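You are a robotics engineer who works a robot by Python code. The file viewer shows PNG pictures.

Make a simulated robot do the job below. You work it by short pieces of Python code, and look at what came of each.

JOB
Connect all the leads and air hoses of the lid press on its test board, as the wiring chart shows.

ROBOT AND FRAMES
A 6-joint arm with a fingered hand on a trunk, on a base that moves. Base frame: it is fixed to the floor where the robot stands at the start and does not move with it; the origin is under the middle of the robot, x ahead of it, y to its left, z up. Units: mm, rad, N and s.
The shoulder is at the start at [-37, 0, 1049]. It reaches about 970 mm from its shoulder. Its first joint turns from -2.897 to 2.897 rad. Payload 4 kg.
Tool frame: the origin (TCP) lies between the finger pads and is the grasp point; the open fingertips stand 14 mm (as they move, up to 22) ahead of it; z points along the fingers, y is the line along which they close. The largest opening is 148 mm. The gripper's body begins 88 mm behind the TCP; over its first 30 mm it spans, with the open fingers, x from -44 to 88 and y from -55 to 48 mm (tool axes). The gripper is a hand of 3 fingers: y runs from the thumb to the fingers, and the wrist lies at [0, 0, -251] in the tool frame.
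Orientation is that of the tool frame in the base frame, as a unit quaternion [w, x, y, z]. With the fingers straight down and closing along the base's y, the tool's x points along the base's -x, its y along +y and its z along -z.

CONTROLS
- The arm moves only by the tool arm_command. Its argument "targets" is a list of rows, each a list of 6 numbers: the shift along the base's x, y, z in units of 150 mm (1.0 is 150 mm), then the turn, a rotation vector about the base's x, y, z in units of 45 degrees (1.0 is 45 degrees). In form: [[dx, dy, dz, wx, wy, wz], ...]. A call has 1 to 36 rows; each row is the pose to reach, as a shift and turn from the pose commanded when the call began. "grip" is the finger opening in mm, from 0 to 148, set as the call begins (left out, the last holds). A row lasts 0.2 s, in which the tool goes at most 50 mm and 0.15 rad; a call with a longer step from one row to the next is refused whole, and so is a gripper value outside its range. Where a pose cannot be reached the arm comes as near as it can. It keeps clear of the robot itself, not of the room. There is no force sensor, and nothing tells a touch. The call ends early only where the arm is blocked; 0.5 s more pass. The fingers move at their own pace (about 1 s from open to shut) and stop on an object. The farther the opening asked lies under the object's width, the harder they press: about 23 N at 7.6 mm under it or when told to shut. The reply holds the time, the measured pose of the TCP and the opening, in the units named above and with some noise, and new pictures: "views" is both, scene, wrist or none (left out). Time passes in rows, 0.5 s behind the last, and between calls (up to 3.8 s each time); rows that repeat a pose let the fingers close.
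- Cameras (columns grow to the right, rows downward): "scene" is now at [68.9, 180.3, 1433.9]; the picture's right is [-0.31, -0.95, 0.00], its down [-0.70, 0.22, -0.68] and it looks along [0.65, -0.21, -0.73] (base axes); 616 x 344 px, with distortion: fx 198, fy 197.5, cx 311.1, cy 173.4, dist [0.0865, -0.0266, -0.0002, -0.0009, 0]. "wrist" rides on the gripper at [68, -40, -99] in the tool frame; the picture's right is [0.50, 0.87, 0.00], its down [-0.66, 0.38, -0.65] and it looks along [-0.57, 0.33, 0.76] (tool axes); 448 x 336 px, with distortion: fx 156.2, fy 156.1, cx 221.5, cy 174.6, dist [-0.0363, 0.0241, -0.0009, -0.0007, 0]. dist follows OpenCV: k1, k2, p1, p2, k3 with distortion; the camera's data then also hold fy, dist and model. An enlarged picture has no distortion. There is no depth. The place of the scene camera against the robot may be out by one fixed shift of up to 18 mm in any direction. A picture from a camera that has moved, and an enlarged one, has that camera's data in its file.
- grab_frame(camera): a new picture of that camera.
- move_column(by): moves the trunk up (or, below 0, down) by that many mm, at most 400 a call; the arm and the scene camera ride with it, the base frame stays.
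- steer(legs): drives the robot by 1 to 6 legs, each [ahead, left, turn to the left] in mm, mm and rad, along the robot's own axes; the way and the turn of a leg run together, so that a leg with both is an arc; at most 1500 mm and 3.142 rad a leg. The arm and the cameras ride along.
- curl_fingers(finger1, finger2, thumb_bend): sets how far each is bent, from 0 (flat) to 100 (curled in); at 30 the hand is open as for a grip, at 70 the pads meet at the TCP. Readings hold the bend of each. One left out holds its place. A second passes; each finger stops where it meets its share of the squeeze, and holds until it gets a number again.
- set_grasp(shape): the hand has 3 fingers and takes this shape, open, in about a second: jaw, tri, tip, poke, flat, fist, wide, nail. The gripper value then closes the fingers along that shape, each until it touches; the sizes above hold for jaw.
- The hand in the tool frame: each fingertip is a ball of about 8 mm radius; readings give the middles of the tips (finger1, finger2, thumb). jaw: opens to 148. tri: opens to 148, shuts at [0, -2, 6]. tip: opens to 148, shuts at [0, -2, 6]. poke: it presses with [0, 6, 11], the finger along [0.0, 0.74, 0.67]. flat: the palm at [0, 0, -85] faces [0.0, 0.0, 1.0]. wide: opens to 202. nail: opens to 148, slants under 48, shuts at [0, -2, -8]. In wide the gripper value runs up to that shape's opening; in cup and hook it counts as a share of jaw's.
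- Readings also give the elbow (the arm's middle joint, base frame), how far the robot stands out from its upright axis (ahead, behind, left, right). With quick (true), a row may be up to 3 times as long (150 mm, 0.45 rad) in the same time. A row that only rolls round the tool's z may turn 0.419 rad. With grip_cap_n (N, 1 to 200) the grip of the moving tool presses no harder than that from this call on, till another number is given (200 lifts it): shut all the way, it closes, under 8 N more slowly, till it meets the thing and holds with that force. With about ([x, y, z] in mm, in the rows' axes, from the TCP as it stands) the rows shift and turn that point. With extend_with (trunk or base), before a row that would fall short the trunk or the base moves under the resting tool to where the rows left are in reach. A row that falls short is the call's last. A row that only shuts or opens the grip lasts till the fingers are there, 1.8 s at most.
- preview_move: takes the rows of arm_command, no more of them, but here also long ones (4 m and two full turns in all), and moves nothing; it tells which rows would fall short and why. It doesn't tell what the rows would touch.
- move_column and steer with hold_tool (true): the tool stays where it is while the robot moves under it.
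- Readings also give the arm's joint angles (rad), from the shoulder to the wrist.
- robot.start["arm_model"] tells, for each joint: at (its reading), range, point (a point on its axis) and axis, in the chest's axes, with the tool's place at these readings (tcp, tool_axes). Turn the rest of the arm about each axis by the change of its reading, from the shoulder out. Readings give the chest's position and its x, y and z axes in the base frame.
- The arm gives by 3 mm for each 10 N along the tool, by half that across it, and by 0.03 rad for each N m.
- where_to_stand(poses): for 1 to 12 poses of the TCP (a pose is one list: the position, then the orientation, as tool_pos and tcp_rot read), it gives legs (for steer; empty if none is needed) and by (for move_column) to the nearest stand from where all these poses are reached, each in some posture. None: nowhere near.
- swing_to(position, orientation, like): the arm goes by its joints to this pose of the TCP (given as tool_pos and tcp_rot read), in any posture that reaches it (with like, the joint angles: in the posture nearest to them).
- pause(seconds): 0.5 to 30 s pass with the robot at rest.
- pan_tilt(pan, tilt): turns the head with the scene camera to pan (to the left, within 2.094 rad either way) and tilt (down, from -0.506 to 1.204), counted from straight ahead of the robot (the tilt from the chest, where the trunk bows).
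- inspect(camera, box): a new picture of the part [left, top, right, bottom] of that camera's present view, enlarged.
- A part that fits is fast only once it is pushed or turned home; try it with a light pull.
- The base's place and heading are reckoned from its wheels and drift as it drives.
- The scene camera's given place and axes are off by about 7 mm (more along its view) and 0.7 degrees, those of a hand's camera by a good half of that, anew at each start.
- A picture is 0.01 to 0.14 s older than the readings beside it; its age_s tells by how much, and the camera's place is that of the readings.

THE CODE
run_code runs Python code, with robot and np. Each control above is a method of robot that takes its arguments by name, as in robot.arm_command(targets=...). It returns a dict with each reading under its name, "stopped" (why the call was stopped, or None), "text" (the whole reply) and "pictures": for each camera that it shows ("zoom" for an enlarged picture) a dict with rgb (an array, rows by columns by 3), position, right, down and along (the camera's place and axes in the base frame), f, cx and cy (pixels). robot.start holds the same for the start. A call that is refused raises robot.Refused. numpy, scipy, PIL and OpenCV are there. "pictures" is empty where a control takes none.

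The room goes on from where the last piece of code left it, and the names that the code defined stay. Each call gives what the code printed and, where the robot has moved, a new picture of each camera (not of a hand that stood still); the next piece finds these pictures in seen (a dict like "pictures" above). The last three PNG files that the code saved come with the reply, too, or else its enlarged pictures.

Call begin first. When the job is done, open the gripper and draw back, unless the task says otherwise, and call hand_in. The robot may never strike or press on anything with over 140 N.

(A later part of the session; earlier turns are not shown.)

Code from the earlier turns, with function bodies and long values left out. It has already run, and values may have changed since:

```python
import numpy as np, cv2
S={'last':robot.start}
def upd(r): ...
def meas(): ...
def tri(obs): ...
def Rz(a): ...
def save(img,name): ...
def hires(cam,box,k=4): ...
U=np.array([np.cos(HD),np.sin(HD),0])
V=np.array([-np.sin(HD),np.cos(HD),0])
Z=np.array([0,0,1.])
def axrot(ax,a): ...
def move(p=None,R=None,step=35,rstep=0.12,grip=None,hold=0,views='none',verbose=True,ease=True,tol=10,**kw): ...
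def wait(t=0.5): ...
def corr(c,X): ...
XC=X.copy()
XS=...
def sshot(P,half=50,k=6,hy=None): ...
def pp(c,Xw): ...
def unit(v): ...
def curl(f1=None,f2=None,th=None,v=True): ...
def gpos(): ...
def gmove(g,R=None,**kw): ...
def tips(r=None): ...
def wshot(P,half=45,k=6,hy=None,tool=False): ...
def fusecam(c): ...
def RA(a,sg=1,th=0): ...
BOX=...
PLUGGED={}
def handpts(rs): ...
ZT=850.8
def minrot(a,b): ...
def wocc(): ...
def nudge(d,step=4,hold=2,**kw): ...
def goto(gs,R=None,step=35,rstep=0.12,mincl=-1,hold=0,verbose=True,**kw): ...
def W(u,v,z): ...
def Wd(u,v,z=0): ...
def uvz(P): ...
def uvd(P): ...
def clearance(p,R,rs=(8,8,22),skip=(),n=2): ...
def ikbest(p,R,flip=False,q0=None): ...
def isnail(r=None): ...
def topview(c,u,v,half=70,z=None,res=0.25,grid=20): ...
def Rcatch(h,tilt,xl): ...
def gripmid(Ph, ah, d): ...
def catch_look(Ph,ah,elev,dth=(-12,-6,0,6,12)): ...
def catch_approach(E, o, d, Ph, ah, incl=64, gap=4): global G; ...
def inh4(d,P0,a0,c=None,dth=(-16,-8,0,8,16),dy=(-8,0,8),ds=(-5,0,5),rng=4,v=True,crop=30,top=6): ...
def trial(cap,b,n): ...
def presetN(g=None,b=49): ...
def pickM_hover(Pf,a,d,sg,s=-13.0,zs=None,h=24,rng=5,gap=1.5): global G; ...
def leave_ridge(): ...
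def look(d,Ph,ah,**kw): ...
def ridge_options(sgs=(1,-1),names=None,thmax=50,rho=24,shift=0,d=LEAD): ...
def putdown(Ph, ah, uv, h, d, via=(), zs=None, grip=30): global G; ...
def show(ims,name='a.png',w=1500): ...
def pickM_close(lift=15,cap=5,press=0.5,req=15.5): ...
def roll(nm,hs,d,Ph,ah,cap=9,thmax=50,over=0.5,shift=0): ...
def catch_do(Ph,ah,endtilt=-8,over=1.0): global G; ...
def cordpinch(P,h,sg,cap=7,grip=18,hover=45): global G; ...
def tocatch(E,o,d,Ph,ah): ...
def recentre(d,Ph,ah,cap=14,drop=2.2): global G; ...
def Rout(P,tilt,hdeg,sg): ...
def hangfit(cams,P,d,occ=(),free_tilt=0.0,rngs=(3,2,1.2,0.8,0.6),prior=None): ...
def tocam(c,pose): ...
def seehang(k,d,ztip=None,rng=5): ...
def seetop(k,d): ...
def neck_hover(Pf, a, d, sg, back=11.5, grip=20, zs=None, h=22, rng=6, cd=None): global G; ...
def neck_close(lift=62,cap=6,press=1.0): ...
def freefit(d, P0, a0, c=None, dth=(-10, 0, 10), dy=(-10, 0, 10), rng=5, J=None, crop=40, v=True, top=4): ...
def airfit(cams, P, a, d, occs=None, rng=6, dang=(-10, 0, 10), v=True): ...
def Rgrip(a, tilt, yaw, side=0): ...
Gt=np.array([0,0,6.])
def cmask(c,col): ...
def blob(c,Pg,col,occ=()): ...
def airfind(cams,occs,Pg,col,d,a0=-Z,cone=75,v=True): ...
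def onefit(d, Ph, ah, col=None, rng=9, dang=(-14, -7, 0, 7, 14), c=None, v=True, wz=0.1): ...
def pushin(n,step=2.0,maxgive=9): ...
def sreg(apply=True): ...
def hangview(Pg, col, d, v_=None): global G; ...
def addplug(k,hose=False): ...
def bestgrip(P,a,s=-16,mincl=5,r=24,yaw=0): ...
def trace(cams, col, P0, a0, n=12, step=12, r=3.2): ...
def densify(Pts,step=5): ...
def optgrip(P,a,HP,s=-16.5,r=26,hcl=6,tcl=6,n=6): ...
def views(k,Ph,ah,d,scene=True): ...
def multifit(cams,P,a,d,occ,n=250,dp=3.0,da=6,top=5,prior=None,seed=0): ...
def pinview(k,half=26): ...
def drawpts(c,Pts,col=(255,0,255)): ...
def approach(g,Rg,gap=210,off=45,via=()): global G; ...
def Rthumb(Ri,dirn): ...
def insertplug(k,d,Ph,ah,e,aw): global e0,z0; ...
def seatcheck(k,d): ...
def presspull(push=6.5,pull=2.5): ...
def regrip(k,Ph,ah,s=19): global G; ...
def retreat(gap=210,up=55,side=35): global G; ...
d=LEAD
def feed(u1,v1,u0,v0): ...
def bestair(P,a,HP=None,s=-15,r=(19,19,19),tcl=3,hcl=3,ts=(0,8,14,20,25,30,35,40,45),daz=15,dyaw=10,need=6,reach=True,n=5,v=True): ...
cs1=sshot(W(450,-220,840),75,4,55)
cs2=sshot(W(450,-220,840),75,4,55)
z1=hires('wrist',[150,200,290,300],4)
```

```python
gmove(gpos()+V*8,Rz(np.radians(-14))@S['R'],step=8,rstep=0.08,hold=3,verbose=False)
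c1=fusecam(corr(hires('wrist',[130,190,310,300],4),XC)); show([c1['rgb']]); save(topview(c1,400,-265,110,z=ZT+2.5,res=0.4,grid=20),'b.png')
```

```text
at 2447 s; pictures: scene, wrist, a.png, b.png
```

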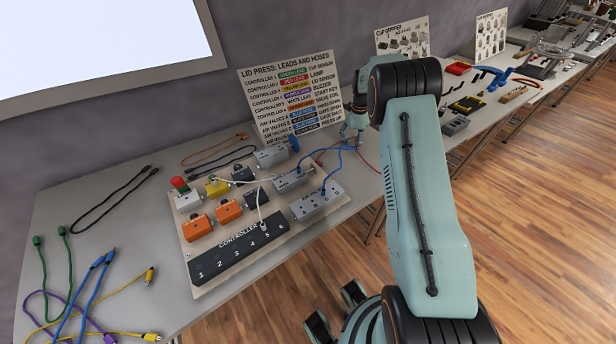

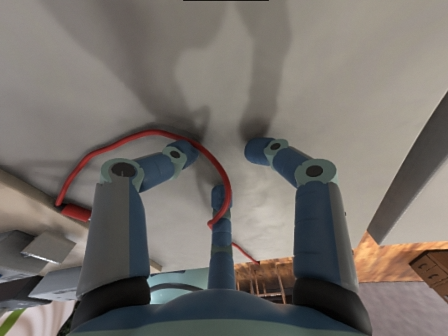

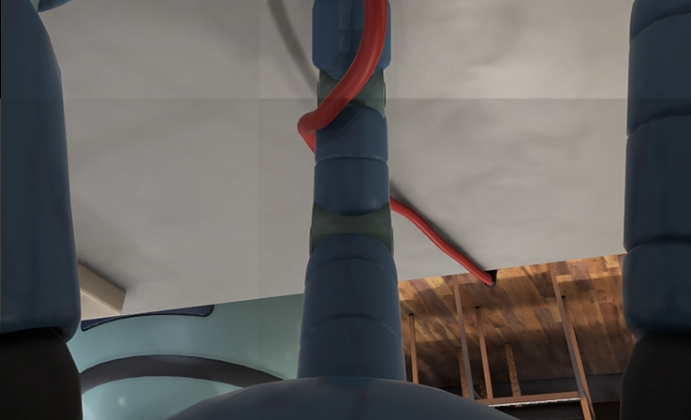

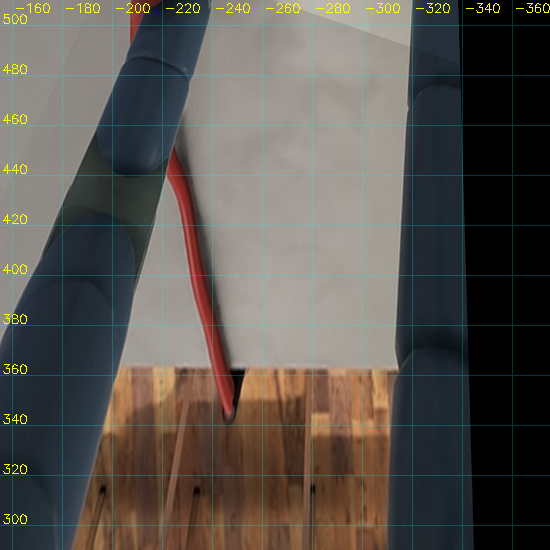

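```python
G=Gt.copy()
move(grip=80,hold=3,verbose=False); gmove(gpos()+Wd(-25,-8,0)+[0,0,6],step=8,hold=1,verbose=False); gmove(gpos()+Wd(0,10,0)+[0,0,50],step=10,hold=2,verbose=False)
cs1=sshot(W(500,-200,860),70,4,50)
goto([W(560,-290,930),W(400,-310,930),W(270,-300,900)],RA(V,1) if RA(V,1)[:,1]@U>0 else RA(V,-1),verbose=True)
move(grip=42,hold=2,verbose=False); gmove(W(255,-285,850),hold=2,verbose=False)
Pg=W(338,-248,825); c1=fusecam(wshot(Pg,50,6,50)); o1=wocc(); cs2=sshot(Pg,30,6,22); show([cs1['rgb'],c1['rgb'],cs2['rgb']])
```

```text
at [ 270. -300.  900.] err [ 0.62 -0.18  0.3 ] grip 79.2 q [ 1.17  0.33  0.    1.96  0.24  0.79 -1.33]
at 2461 s; pictures: scene, wrist, a.png
```

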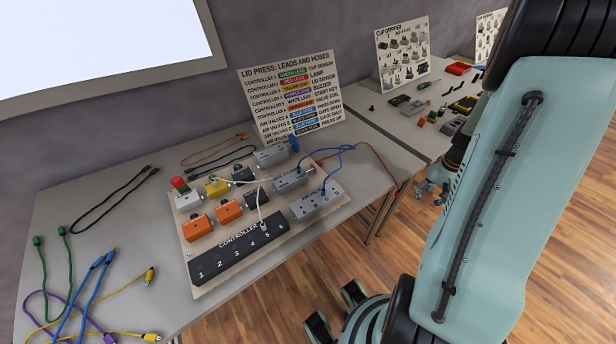

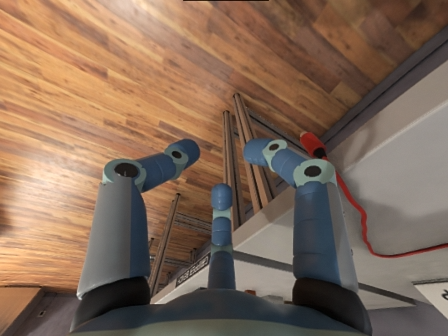

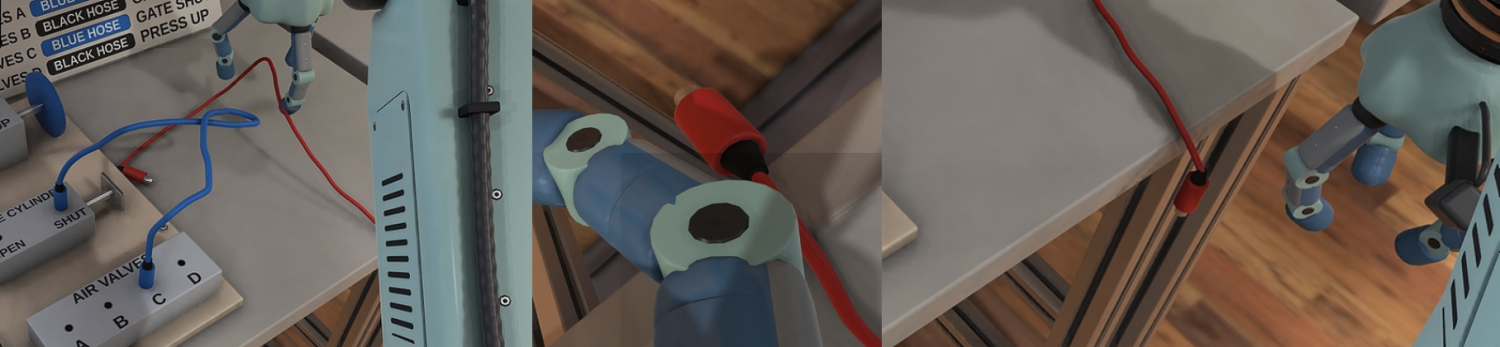

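```python
P,a,im=airfind([c1,cs2],[o1,()],Pg,'red',d); show([im])
J=P-35*a; print(uvz(J))
HP=[J,W(352,uvz(J)[1]+5,ZT+3),W(420,uvz(J)[1]+20,ZT+3)]
g,out=bestair(P,a,HP,s=-16,r=(22,22,22),tcl=4)
```

```text
blobs [9.4, 7.2] [ 333.06 -237.47  814.38] [0.23, 0.23]
air [ 331.46 -237.11  807.59] [-0.05  0.01 -1.  ] pitch 87 [0.75, 0.75] [(69, 58), (74, 28)]
[ 333.07 -237.56  842.55]
at 2461 s; pictures: a.png
```

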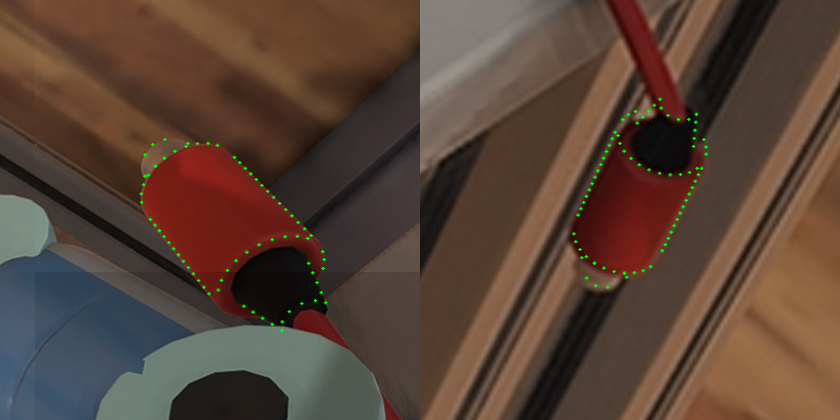

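```python
def cordat(c,col,u,v0,half=30,z=None):
    z=ZT+2.5 if z is None else z; vs=np.arange(v0-half,v0+half,0.5); m=cmask(c,col); q=pp(c,np.array([W(u,v_,z) for v_ in vs])).astype(np.float32)
    w=cv2.remap(m.astype(np.float32),q[None,:,0],q[None,:,1],cv2.INTER_LINEAR)[0]; return float((w*vs).sum()/max(w.sum(),1e-6)),float(w.sum()*0.5)
for u_ in (360,375,390,405,420): print(u_,cordat(cs2,'red',u_,-228))
v1=cordat(cs2,'red',405,-228)[0]; v0=cordat(cs2,'red',385,-228)[0]; hd=unit(Wd(-20,v0-v1,0))
sg=1 if abs(ikbest(W(400,v1,870),RA(hd,1))[0][6]-S['last']['joint angles'][6])<abs(ikbest(W(400,v1,870),RA(hd,-1))[0][6]-S['last']['joint angles'][6]) else -1
def feed(u1,v1,u0,v0,sg=-1,back=True):
    global G
    hd=unit(Wd(u0-u1,v0-v1,0)); G=np.array([0,-3.5,6.])
    move(grip=26,hold=1,verbose=False); goto([np.r_[gpos()[:2],max(gpos()[2],ZT+45)],W(u1,v1,ZT+45),W(u1,v1,ZT+20)],RA(hd,sg),step=25,verbose=False); e=meas()[0]-S['p']
    gmove(W(u1,v1,ZT+7.6)-e,step=5,hold=1,verbose=False)
    r=move(grip=5,hold=4,verbose=False); print(r['fingertips'],r['grip_width'])
    gmove(W(u0,v0,ZT+7.6)-e,step=6,hold=1,verbose=False); r=move(grip=34,hold=4,verbose=False)
feed(405,v1,385,v0,sg)
cs1=sshot(W(400,-220,840),50,6,36); wait(3); cs2=sshot(W(400,-220,840),50,6,36); show([cs1['rgb'],cs2['rgb']])
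```

```text
360 (-244.18145766345123, 4.5556640625)
375 (-251.46167226487523, 4.0703125)
390 (-256.9420673987126, 2.5791015625)
405 (0.0, 0.0)
420 (0.0, 0.0)
Traceback (most recent call last):
  File "code328", line 14, in <module>
    feed(405,v1,385,v0,sg)
    ~~~~^^^^^^^^^^^^^^^^^^
  File "code328", line 10, in feed
    move(grip=26,hold=1,verbose=False); goto([np.r_[gpos()[:2],max(gpos()[2],ZT+45)],W(u1,v1,ZT+45),W(u1,v1,ZT+20)],RA(hd,sg),step=25,verbose=False); e=meas()[0]-S['p']
                                        ~~~~^^^^^^^^^^^^^^^^^^^^^^^^^^^^^^^^^^^^^^^^^^^^^^^^^^^^^^^^^^^^^^^^^^^^^^^^^^^^^^^^^^^^^^^^^^^^^^^^^^^^^^^^
  File "code89", line 56, in goto
    dense,worst,cl=plango(gs,R); assert cl[0]>=mincl,('clearance',cl)
                                        ^^^^^^^^^^^^
AssertionError: ('clearance', (-9.8, 'valves', 'f1'))
at 2462 s; pictures: scene, wrist
```

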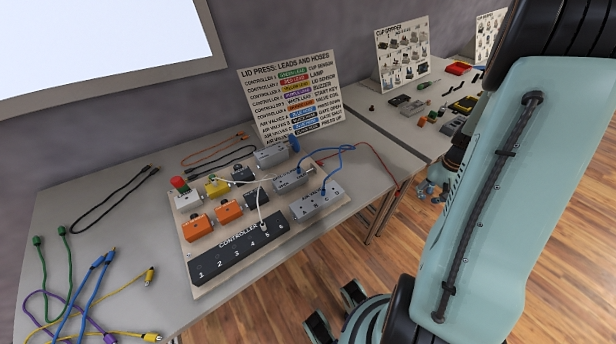

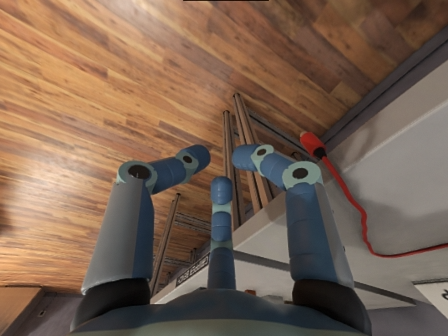

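```python
cw1=fusecam(corr(hires('wrist',[300,125,448,270],3),XC)); cs1=sshot(W(450,-240,850),50,5,36)
HP=trace([cw1,cs1],'red',W(352,-241,854),U,n=16,step=12,r=2.2); show([drawpts(cw1,HP),drawpts(cs1,HP)])
```

```text
[ 363. -246.  852.] 3.9 | [ 374. -250.  855.] 3.9 | [ 385. -254.  856.] 3.9 | [ 397. -256.  858.] 3.7 | [ 409. -258.  859.] 4.0 | [ 420. -262.  859.] 4.0 | [ 431. -268.  858.] 3.8 | [ 441. -273.  857.] 4.0 | [ 452. -277.  855.] 4.0 | [ 463. -282.  855.] 4.0 | [ 474. -288.  854.] 3.9 | [ 485. -292.  852.] 4.0 | [ 496. -298.  851.] 4.0 | [ 507. -302.  850.] 4.1 | [ 518. -305.  849.] 3.8 | [ 529. -309.  850.] 4.0 |
at 2462 s; pictures: a.png
```

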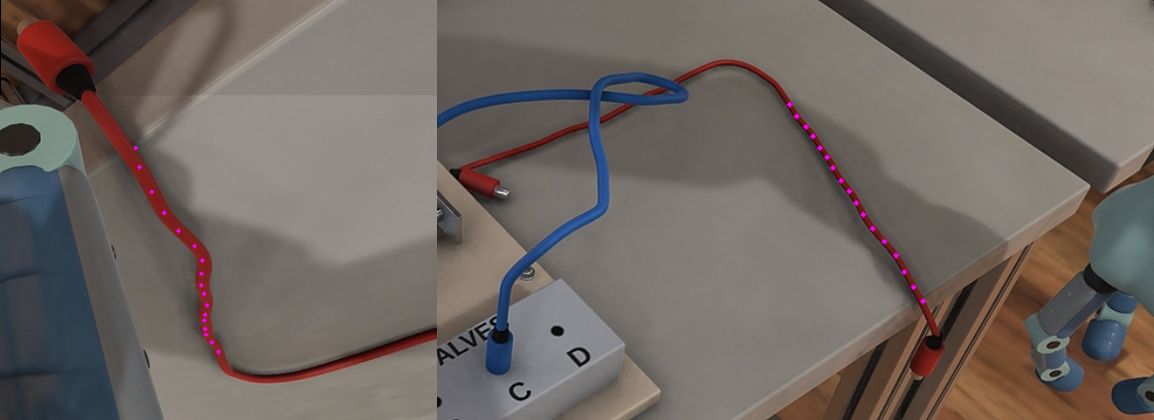

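```python
hd=unit(Wd(-19,4.5,0)); sg=1 if abs(ikbest(W(400,-257,870),RA(hd,1))[0][6]-S['last']['joint angles'][6])<abs(ikbest(W(400,-257,870),RA(hd,-1))[0][6]-S['last']['joint angles'][6]) else -1
feed(405,-257.5,386,-253,sg)
cs1=sshot(W(400,-240,840),50,6,36); z1=hires('wrist',[150,110,300,220],3); wait(3); z2=hires('wrist',[150,110,300,220],3); show([cs1['rgb'],z1['rgb'],z2['rgb']])
```

```text
[[7.3, 3.9, 4.9], [-8.3, 5.1, 5.2], [-0.1, -10.6, 5.4]] 7.1
at 2481 s; pictures: scene, wrist, a.png
```

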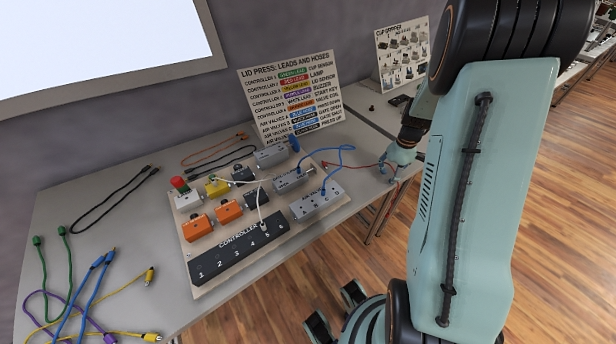

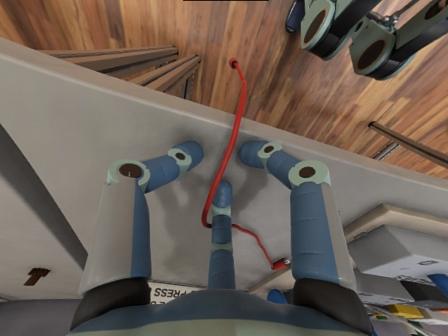

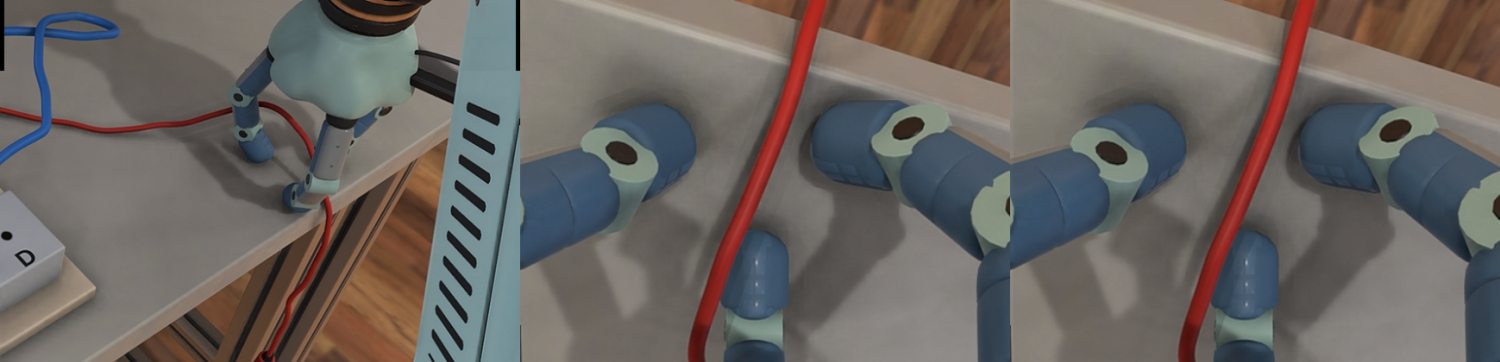

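```python
cs0=sshot(W(470,-190,860),70,4,50); c0=fusecam(corr(hires('wrist',[150,40,320,290],2),XC))
r=curl(f2=45,v=True); wait(1.0)
c1=fusecam(corr(hires('wrist',[150,40,320,290],2),XC)); cs1=sshot(W(470,-190,860),70,4,50); show([c0['rgb'],c1['rgb'],cs0['rgb'],cs1['rgb']])
```

```text
curl None 45 None -> [61.0, 57.0, 61.0] [[20.6, 12.6, 6.4], [-27.3, 16.2, 6.7], [0.1, -26.1, 5.8]] 28.9 None
at 2486 s; pictures: scene, wrist, a.png
```

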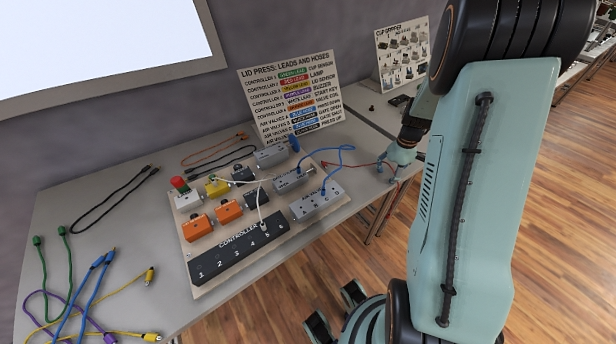

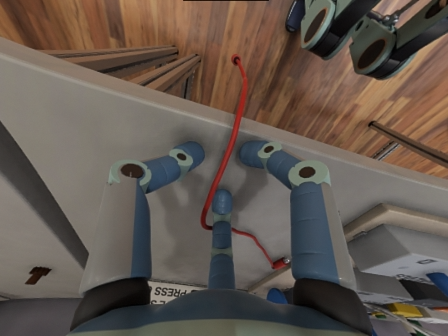

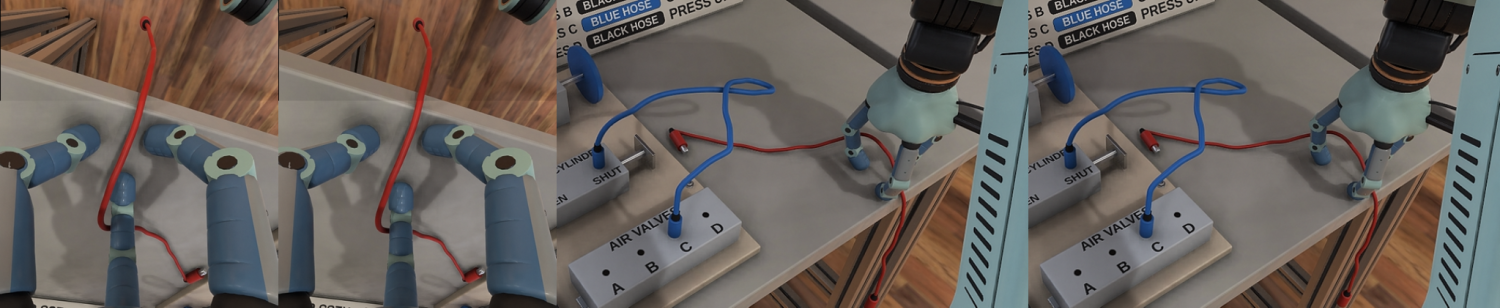

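```python
cA=corr(robot.grab_frame(camera='scene')['pictures']['scene'],XS); cB=fusecam(corr(robot.grab_frame(camera='wrist')['pictures']['wrist'],XC))
Pg,e=tri([(cA,(379,223)),(cB,(236,60))]); print(uvz(Pg),e)
c1=fusecam(corr(hires('wrist',[190,40,270,250],4),XC)); cs1=sshot(W(350,-240,770),40,6,45)
P,a,im=airfind([c1,cs1],[(),()],Pg,'red',d)
HP=trace([c1,cs1],'red',P-35*a,-a,n=24,step=12,r=2.2); show([im,drawpts(c1,HP),drawpts(cs1,HP)]); print([uvz(t).round(0) for t in tips()])
```

```text
[ 334.71 -237.36  574.44] [6.14, 6.14]
blobs [5.7, 7.8] [ 325.04 -241.96  651.1 ] [1.14, 1.14]
air [ 324.26 -246.68  639.57] [ 0.01 -0.02 -1.  ] pitch 89 [0.43, 0.43] [(65, 53), (70, 44)]
[ 325. -245.  686.] 4.4 | [ 326. -243.  698.] 4.2 | [ 327. -243.  710.] 4.1 | [ 328. -243.  722.] 4.1 | [ 329. -241.  734.] 4.4 | [ 331. -240.  746.] 4.4 | [ 334. -239.  758.] 4.3 | [ 332. -241.  769.] 4.1 | [ 332. -242.  781.] 4.4 | [ 333. -243.  793.] 4.4 | [ 335. -244.  805.] 4.4 | [ 337. -246.  817.] 4.4 | [ 341. -247.  828.] 4.3 | [ 345. -249.  839.] 4.3 | [ 351. -250.  849.] 4.2 | [ 357. -251.  860.] -1.1 | [ 362. -252.  870.] -4.0 | [ 367. -255.  881.] -4.1 | [ 370. -258.  892.] -4.3 | [ 370. -261.  904.] -4.4 | [ 372. -263.  916.] -4.6 | [ 370. -264.  927.] -5.0 | [ 361. -265.  934.] -5.2 | [ 350. -268.  939.] -5.2 | 
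[array([ 369., -235.,  859.]), array([ 419., -242.,  858.]), array([ 380., -276.,  859.])]
at 2486 s; pictures: a.png
```

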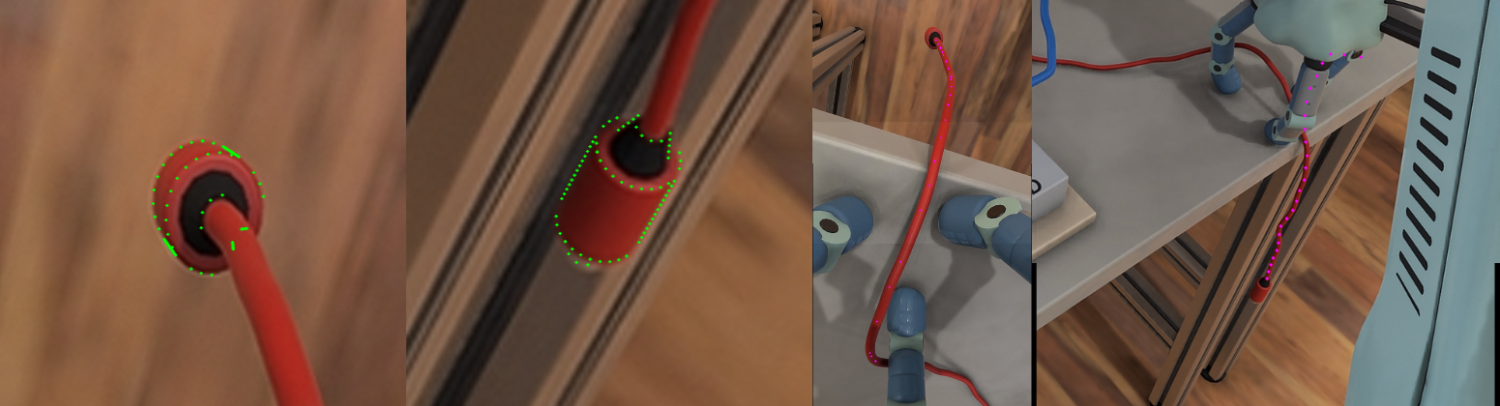

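```python
G=Gt.copy(); g0=gpos(); print(uvz(g0))
r=move(grip=7,hold=4,verbose=False); print(r['fingertips'])
gmove(W(430,-262,ZT+12),step=8,verbose=False)
gmove(W(520,-290,ZT+14),step=10,hold=2,verbose=False)
cs1=sshot(W(420,-240,820),55,5,45); show([cs1['rgb']])
```

```text
[ 386.1  -250.92  858.8 ]
[[9.0, 5.4, 5.8], [-10.1, 6.5, 5.9], [-0.1, -11.0, 5.4]]
at 2495 s; pictures: scene, wrist, a.png
```

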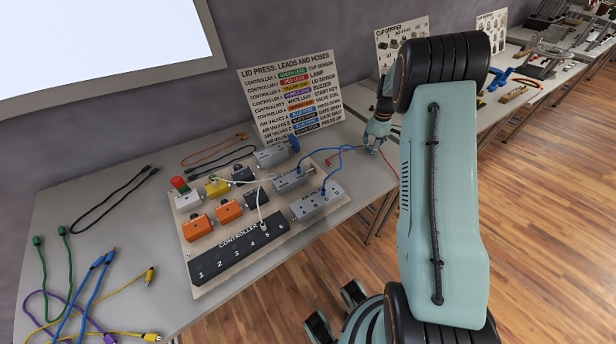

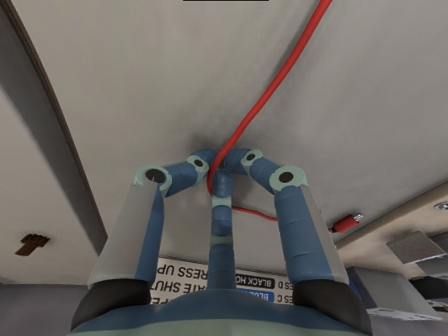

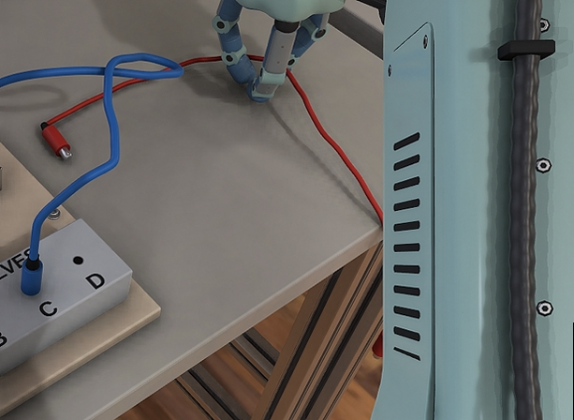

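```python
gmove(W(555,-350,ZT+12),step=8,hold=3,verbose=False)
cs1=sshot(W(420,-260,830),55,5,45); show([cs1['rgb']])
```

```text
at 2498 s; pictures: scene, wrist, a.png
```

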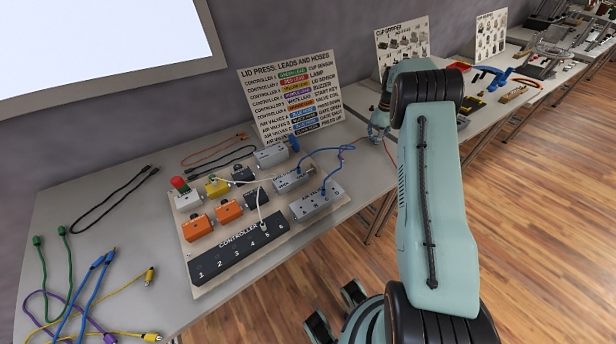

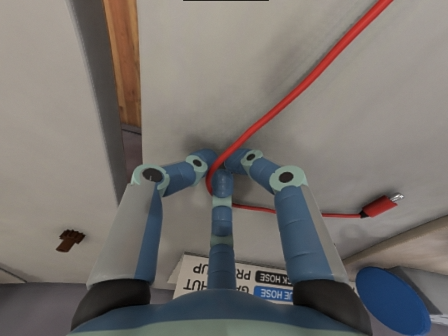

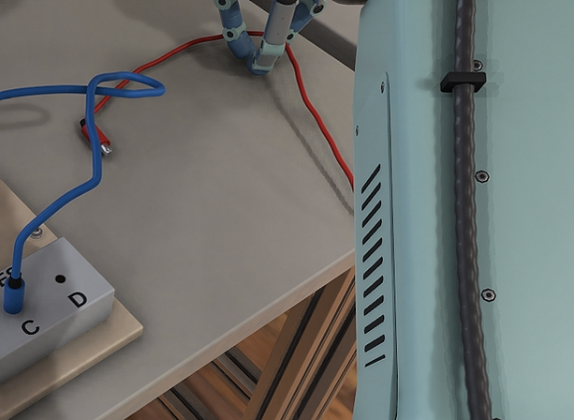

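```python
gmove(W(600,-335,ZT+12),step=8,hold=1,verbose=False)
Rt_=axrot(V,np.radians(28))@S['R']; print(uvd(Rt_[:,2]),ikbest(gpos()-Rt_@G,Rt_),clearance(gpos()+[0,0,6]-Rt_@G,Rt_,(12,12,12)))
gmove(gpos()+[0,0,6],Rt_,step=15,rstep=0.08,hold=3)
c1=fusecam(corr(hires('wrist',[200,0,448,150],3),XC)); show([c1['rgb']])
```

```text
[-0.47 -0.   -0.88] (array([ 0.61,  1.25,  0.  ,  0.21, -0.19,  1.78, -1.99]), np.float64(0.194867223684129), np.float64(0.17616654468948004)) [(-13.7, 'chart', 'wrist'), (4.4, 'table', 'f2')]
!! stopped None err [-2.88  1.56 -3.  ] [-0.08 -0.29 -0.  ]
clock: 2502.3
tool_pos: [494.5, -475.0, 871.1]
tcp_rot: [-0.092, 0.241, 0.966, 0.001]
grip_width: 7.7
shape: jaw
bend: [68.0, 68.0, 68.0]
fingertips: [[10.0, 6.8, 6.5], [-10.1, 4.7, 6.0], [0.0, -11.9, 6.3]]
joint angles: [0.674, 1.204, 0.0, 0.265, -0.002, 1.674, -2.014]
elbow: [326.7, -209.7, 1092.4]
out of reach, approached as far as the arm can: row 5 (row 5: the arm is stretched; short by 2.0 mm and 0.087 rad)
joints allow a turn about the tool's z of: [4.887, -0.873]
trunk travel left (down, up): [-199.0, 118.0]
robot x, y, heading: [136.6, 73.4, -0.261]
stands out: [595.0, 309.0, 359.0, 497.0]
chest position: [70.2, 92.9, 1053.2]
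chest axes: [[0.9506, -0.2537, -0.1791], [0.2578, 0.9662, -0.0002], [0.173, -0.046, 0.9838]]
head pan, tilt: [-0.599, 0.852]
Traceback (most recent call last):
  File "code335", line 3, in <module>
    gmove(gpos()+[0,0,6],Rt_,step=15,rstep=0.08,hold=3)
    ~~~~~^^^^^^^^^^^^^^^^^^^^^^^^^^^^^^^^^^^^^^^^^^^^^^
  File "code27", line 9, in gmove
    return move(np.array(g)-R@G,R,**kw)
  File "code12", line 32, in move
    raise Stop()
Stop
at 2503 s; pictures: scene, wrist
```

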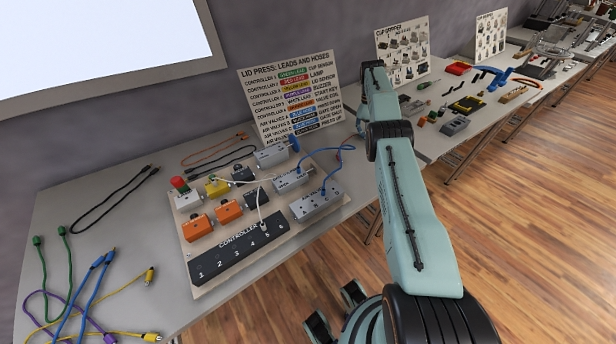

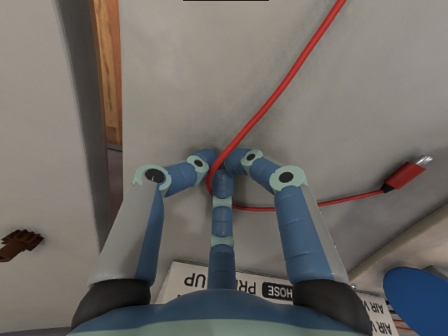

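```python
gmove(W(598,-335,ZT+11),minrot(S['R'][:,2],-Z)@S['R'],step=10,rstep=0.08,hold=1,verbose=False)
move(grip=40,hold=3,verbose=False); gmove(W(565,-330,ZT+9.5),step=6,hold=3,verbose=False)
c0=fusecam(corr(hires('wrist',[150,0,400,260],2),XC)); wait(2); c1=fusecam(corr(hires('wrist',[150,0,400,260],2),XC)); cs1=sshot(W(480,-260,850),55,5,45); show([c0['rgb'],c1['rgb'],cs1['rgb']])
```

```text
at 2512 s; pictures: scene, wrist, a.png
```

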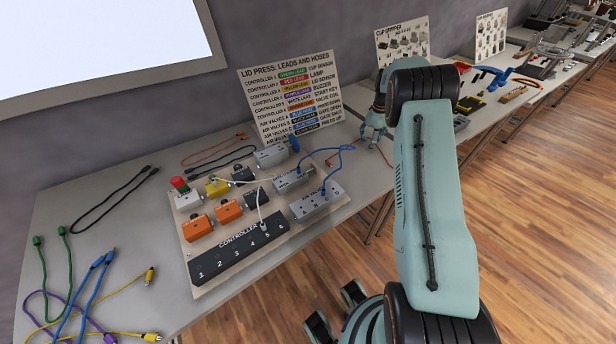

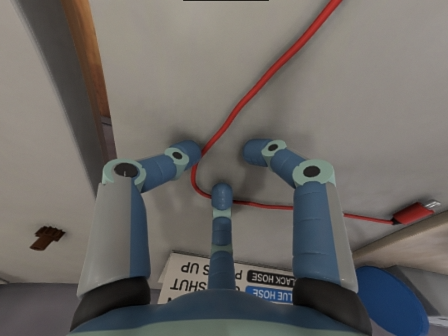

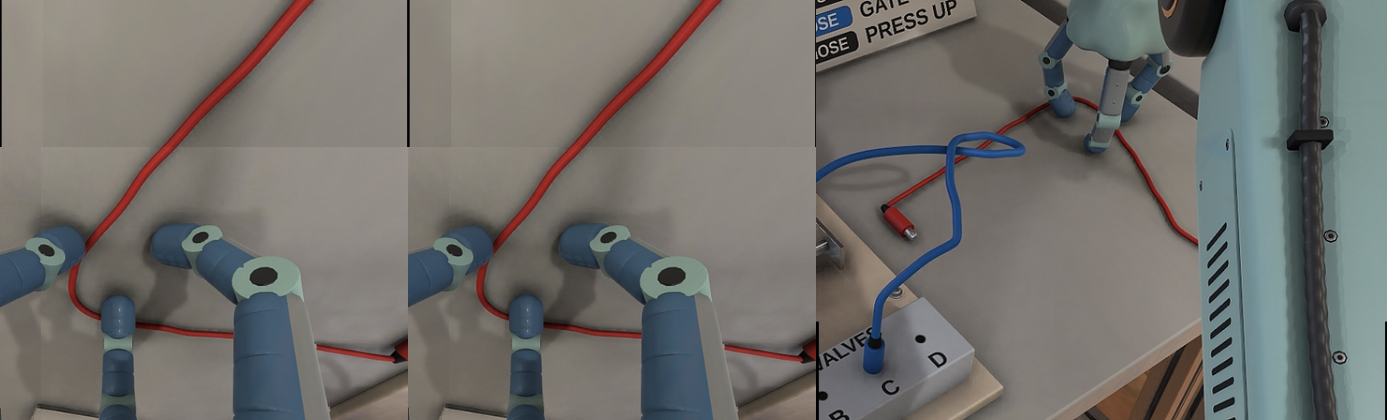

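```python
def cdiff(ca,cb,u,v,half=45):
    A=cmask(dict(rgb=topview(ca,u,v,half,z=ZT+2.5,res=0.5,grid=1000)),'red'); B=cmask(dict(rgb=topview(cb,u,v,half,z=ZT+2.5,res=0.5,grid=1000)),'red')
    D=cv2.distanceTransform(1-A,cv2.DIST_L2,5); return float(np.median(D[B>0])*0.5),int(A.sum()),int(B.sum())
gmove(W(545,-320,ZT+9.5),step=6,hold=6,verbose=False)
cs2=sshot(W(480,-260,850),55,5,45); c2=fusecam(corr(hires('wrist',[150,0,400,260],2),XC)); print(cdiff(cs1,cs2,440,-300),cdiff(cs1,cs2,580,-230)); show([c2['rgb'],cs2['rgb']])
```

```text
(0.0, 1440, 1742) (0.0, 852, 854)
at 2515 s; pictures: scene, wrist, a.png
```

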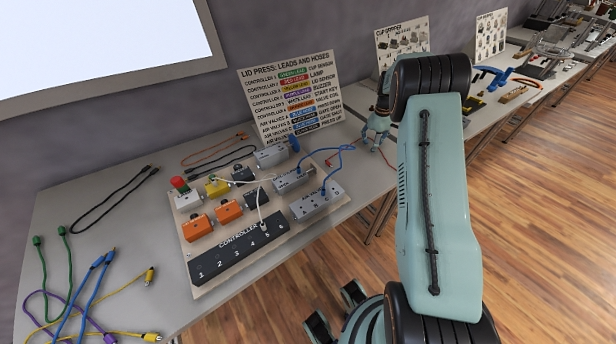

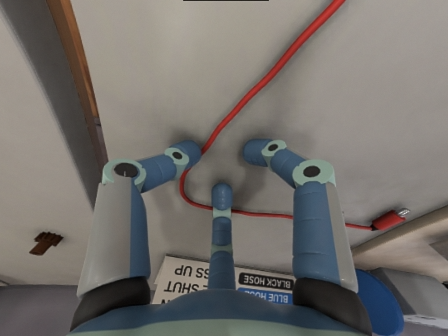

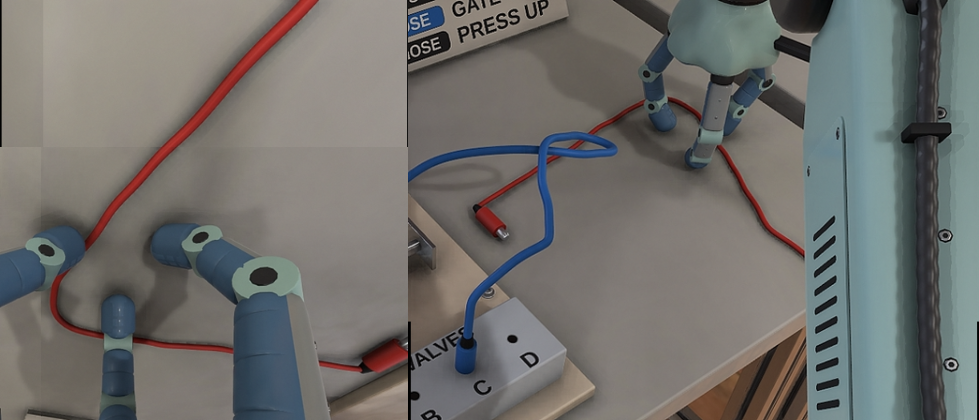

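```python
gmove(W(545,-326,ZT+11),step=6,verbose=False); gmove(W(545,-326,ZT+60),step=15,verbose=False)
goto([W(420,-370,930),W(300,-380,900)],verbose=True)
cs2=sshot(W(400,-280,840),55,5,45); cw1=fusecam(wshot(W(370,-300,845),90,3,80)); show([cs2['rgb'],cw1['rgb']])
```

```text
at [ 300. -380.  900.] err [ 0.56 -1.09  0.4 ] grip 41.0 q [ 1.18  0.52  0.    1.64  0.21  0.93 -2.64]
at 2520 s; pictures: scene, wrist, a.png
```

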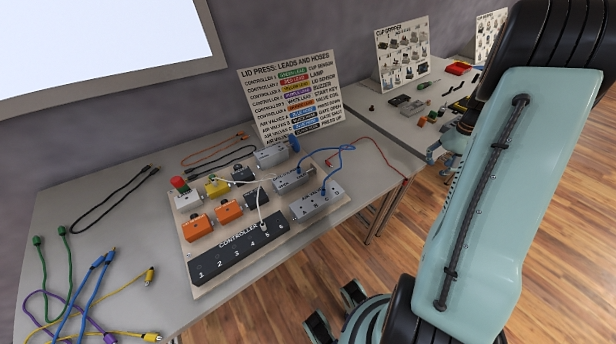

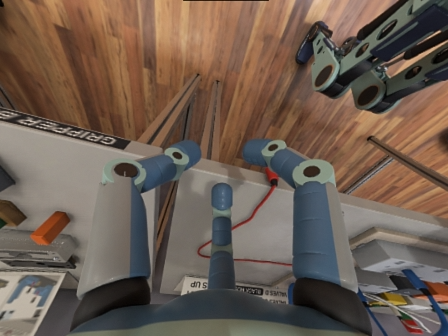

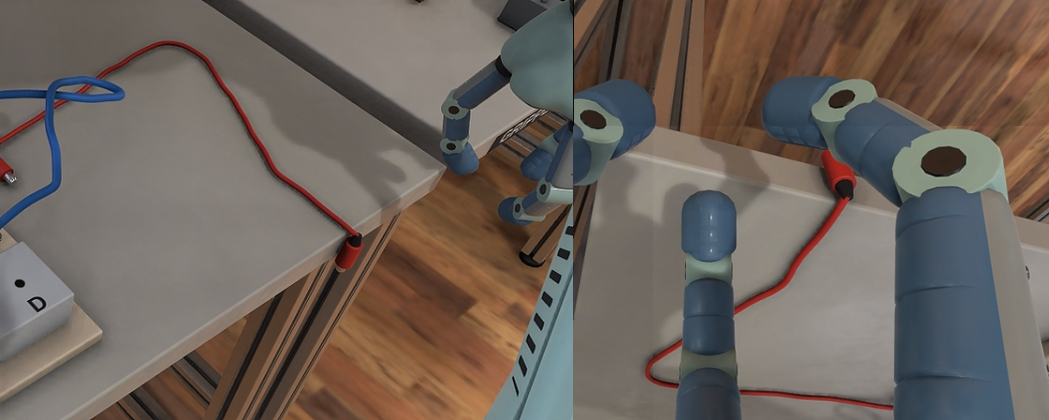

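```python
save(topview(cs2,400,-290,70,z=ZT+2.3,res=0.25,grid=20),'b.png')
vs_={u_:cordat(cs2,'red',u_,-295,half=35) for u_ in (360,370,380,390,400,410)}; print(vs_)
def wedgepinch(Pc,hd,sg,col,press=1.2,lift=25,gp=5):
    global G
    if isnail(): upd(robot.set_grasp(shape='jaw'))
    G=np.array([0,-3.5,6.]); S['sg']=sg; move(grip=26,hold=1,verbose=False,grip_cap_n=200); R_=RA(hd,sg); Pc=np.r_[Pc[:2],ZT]
    goto([np.r_[gpos()[:2],max(gpos()[2],ZT+50)],Pc+[0,0,max(50,gpos()[2]-ZT)],Pc+[0,0,26]],R_,step=28,verbose=False,hold=2); e=meas()[0]-S['p']
    c=fusecam(wshot(Pc+[0,0,2],30,6,24)); m=cmask(c,col); ys=np.arange(-12,12,0.25); yd=R_[:,1]; off=[]
    for s_ in (-8,-4,0,4,8):
        q=pp(c,Pc+[0,0,2.3]+s_*hd+ys[:,None]*yd).astype(np.float32); w=cv2.remap(m.astype(np.float32),q[None,:,0],q[None,:,1],cv2.INTER_LINEAR)[0]
        if 2.5<w.sum()*0.25<9: off.append((w*ys).sum()/w.sum())
    print('cord offsets',np.round(off,1)); Pc=Pc+yd*(np.median(off) if off else 0)
    gmove(Pc+[0,0,12]-e,step=8,verbose=False); gmove(Pc+[0,0,8.3-press]-e*[1,1,0.5],step=4,hold=1,verbose=False); print('down',(meas()[0]-S['p']).round(1),(tips()[:,2]-ZT).round(1))
    r=move(grip=gp,hold=5,verbose=False); print(r['fingertips'],r['grip_width'])
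    nudge([0,0,lift],step=6,hold=2); print(S['last']['fingertips'],S['last']['grip_width'])
hd=unit(Wd(-20,vs_[370][0]-vs_[390][0],0)); print(uvd(hd),ikbest(W(382,-290,870),RA(hd,1)))
wedgepinch(W(382,vs_[380][0],ZT),hd,1,'red',lift=14)
cs1=sshot(W(370,-290,850),30,6,22); z1=hires('wrist',[150,60,300,200],3); show([cs1['rgb'],z1['rgb']])
```

```text
{360: (-290.12910938433953, 4.08447265625), 370: (-290.2995407577497, 4.2529296875), 380: (-290.44618568894145, 4.9541015625), 390: (-291.1048578199052, 4.12109375), 400: (-291.8978630136986, 4.45556640625), 410: (-291.6629153900542, 4.1435546875)}
[-1.    0.04  0.  ] (array([ 0.94,  0.46,  0.  ,  1.8 ,  0.21,  0.78, -2.61]), np.float64(1.3103455805122035e-15), np.float64(0.38986511202696805))
cord offsets [-0.4 -0.2 -0.  -0.1 -0.2]
down [ 0.   0.4 -0.1] [9.  7.8 8.7]
[[8.6, 4.7, 5.4], [-8.8, 5.1, 5.4], [-0.6, -10.5, 6.1]] 5.9
[[8.6, 4.7, 5.4], [-8.8, 5.1, 5.4], [-0.6, -10.5, 6.1]] 5.9
at 2530 s; pictures: scene, wrist, b.png, a.png
```

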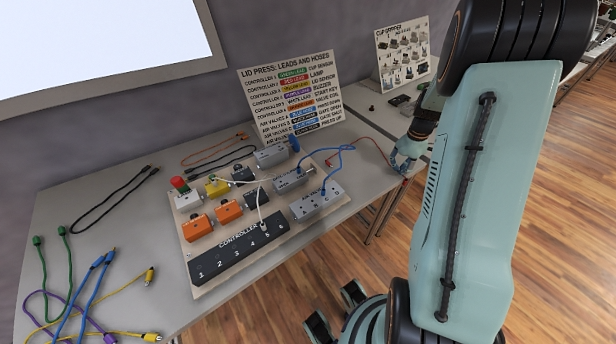

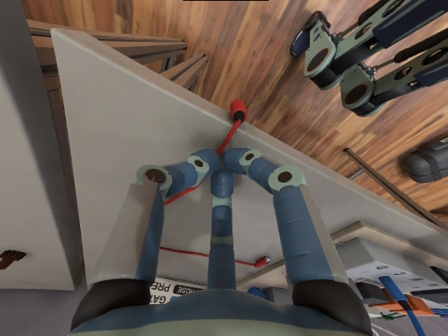

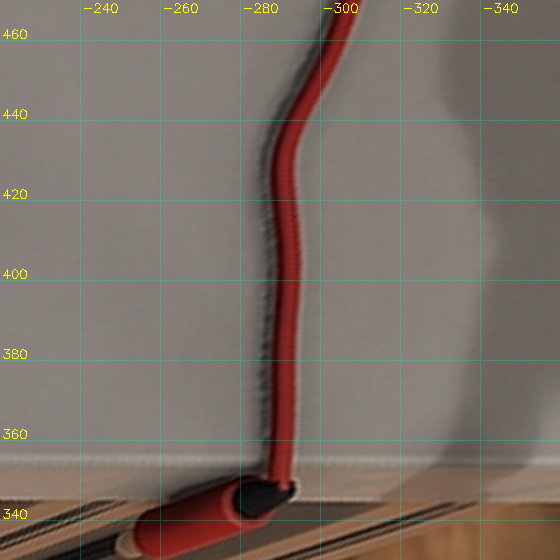

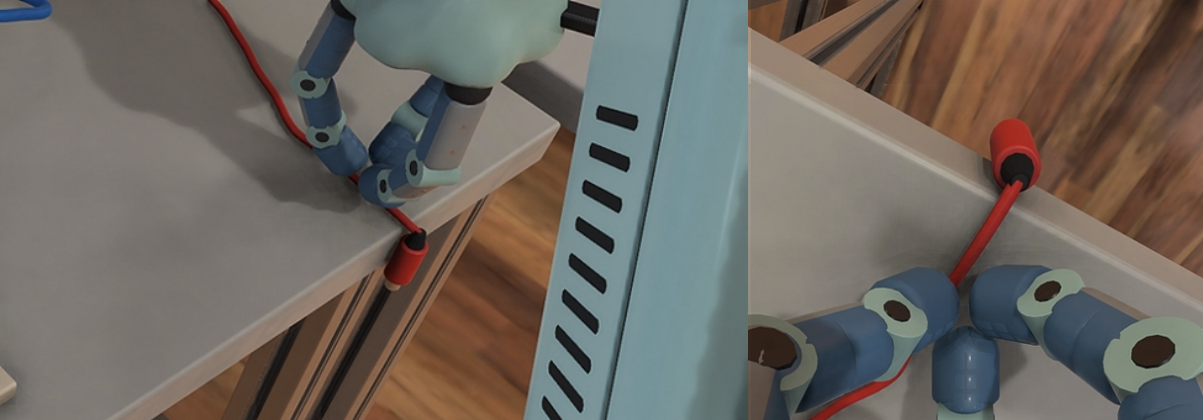

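```python
move(grip=24,hold=1,verbose=False); nudge([0,0,-14-2.5],step=5,hold=1); print('down',(meas()[0]-S['p']).round(1),(tips()[:,2]-ZT).round(1))
r=move(grip=2,grip_cap_n=12,hold=6,verbose=False); print(r['fingertips'],r['grip_width'],(tips()[:,2]-ZT).round(1))
nudge([0,0,16],step=5,hold=2); print(S['last']['fingertips'],S['last']['grip_width'])
cs1=sshot(W(370,-290,850),30,6,22); z1=hires('wrist',[150,60,300,200],3); show([cs1['rgb'],z1['rgb']])
```

```text
down [0.1 1.3 3.5] [9.1 9.9 9. ]
[[6.9, 3.0, 7.8], [-7.1, 3.8, 7.6], [0.0, -5.1, 7.0]] 0.0 [8.7 8.9 9.5]
[[5.1, 2.7, 6.7], [-3.7, 3.0, 6.9], [-0.3, -5.3, 6.4]] 0.0
at 2541 s; pictures: scene, wrist, a.png
```

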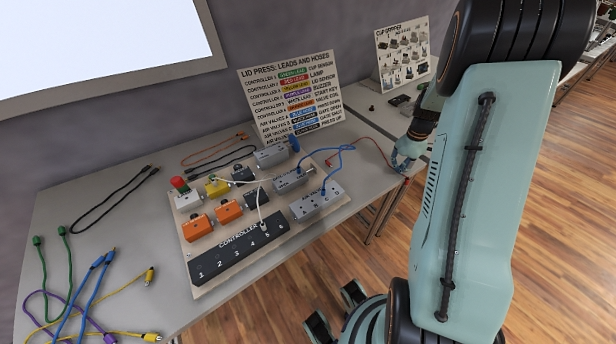

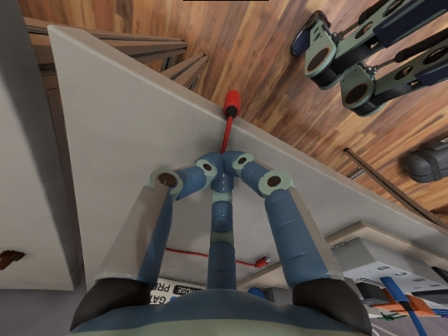

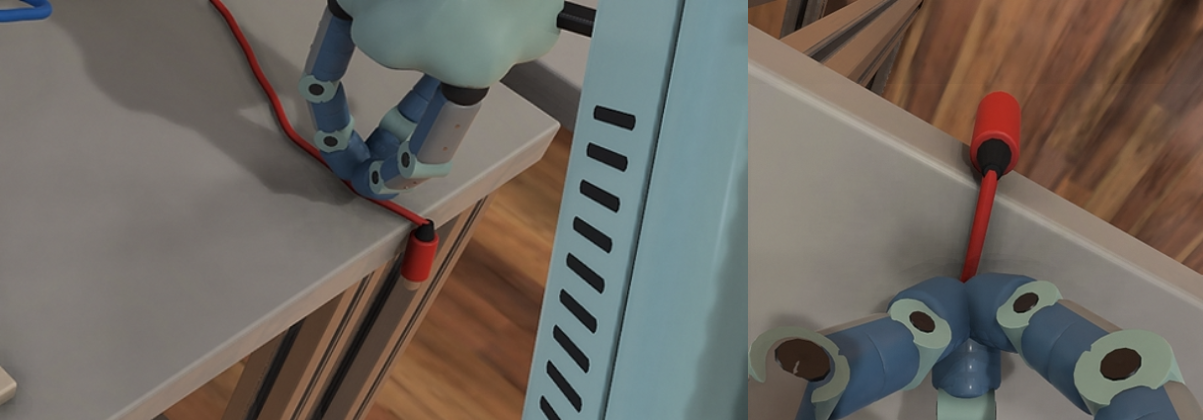

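```python
move(grip=24,hold=2,verbose=False,grip_cap_n=200); nudge(U*6+[0,0,-14],step=5,hold=1); print('down',(meas()[0]-S['p']).round(1),(tips()[:,2]-ZT).round(1))
r=move(grip=3,grip_cap_n=12,hold=5,verbose=False); print(r['fingertips'],r['grip_width'])
nudge(-U*13,step=4,hold=1)
z1=hires('wrist',[150,60,300,200],3)
move(grip=20,hold=4,verbose=False,grip_cap_n=200); nudge([0,0,1.5],hold=3)
cs1=sshot(W(370,-290,850),30,6,22); c1=fusecam(corr(hires('wrist',[150,50,300,200],4),XC)); show([z1['rgb'],cs1['rgb'],c1['rgb']])
```

```text
down [0.2 0.7 1.4] [8.8 8.8 8.6]
[[8.2, 4.9, 5.9], [-8.4, 4.8, 5.1], [0.0, -9.0, 6.1]] 3.6
at 2556 s; pictures: scene, wrist, a.png
```

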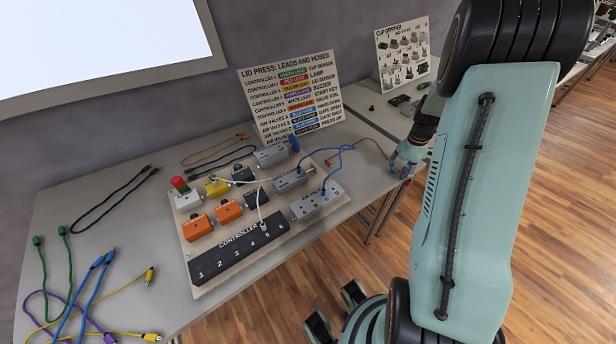

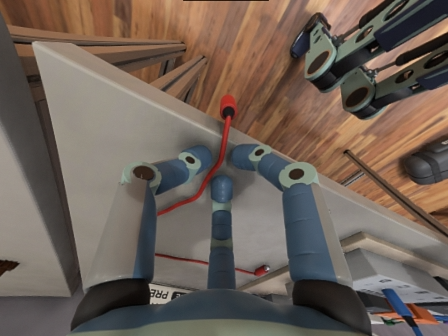

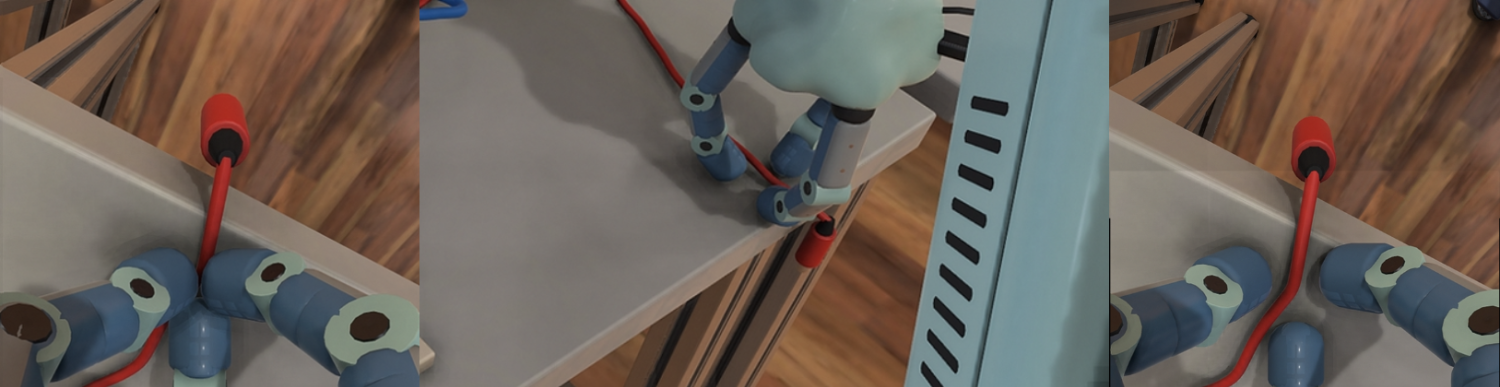

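```python
P,a,im=airfind([c1,cs1],[(),()],W(333,-290,825),'red',d); print('J',uvz(P-35*a))
cs2=sshot(W(400,-290,850),36,6,26); c2=fusecam(corr(hires('wrist',[150,90,260,230],4),XC))
HP=trace([c2,cs2],'red',P-35*a,unit(U+0.5*Z),n=10,step=10,r=2.2); show([im,drawpts(c2,HP),drawpts(cs2,HP)]); print([uvz(t).round(0) for t in tips()])
HQ=[P-35*a]+list(HP[1:])
g,out=bestair(P,a,HQ,s=-15,r=(19,19,19),tcl=1.5,hcl=1.5)
```

```text
blobs [5.4, 7.6] [ 337.61 -302.42  820.9 ] [2.62, 2.62]
air [ 338.   -300.75  813.53] [ 0.16  0.11 -0.98] pitch 79 [1.96, 1.96] [(53, 43), (70, 23)]
J [ 332.34 -304.53  847.86]
[ 341. -300.  849.] 3.0 | [ 348. -297.  843.] -2.7 | [ 345. -296.  833.] 0.2 | [ 340. -292.  826.] 3.3 | [ 337. -297.  817.] 3.8 | [ 337. -304.  810.] 4.4 | [ 343. -308.  803.] -0.3 | [ 348. -314.  797.] -3.8 | [ 351. -321.  791.] -3.8 | [ 354. -328.  784.] -3.8 | 
[array([ 360., -278.,  859.]), array([ 390., -279.,  859.]), array([ 373., -304.,  859.])]
at 2556 s; pictures: a.png
```

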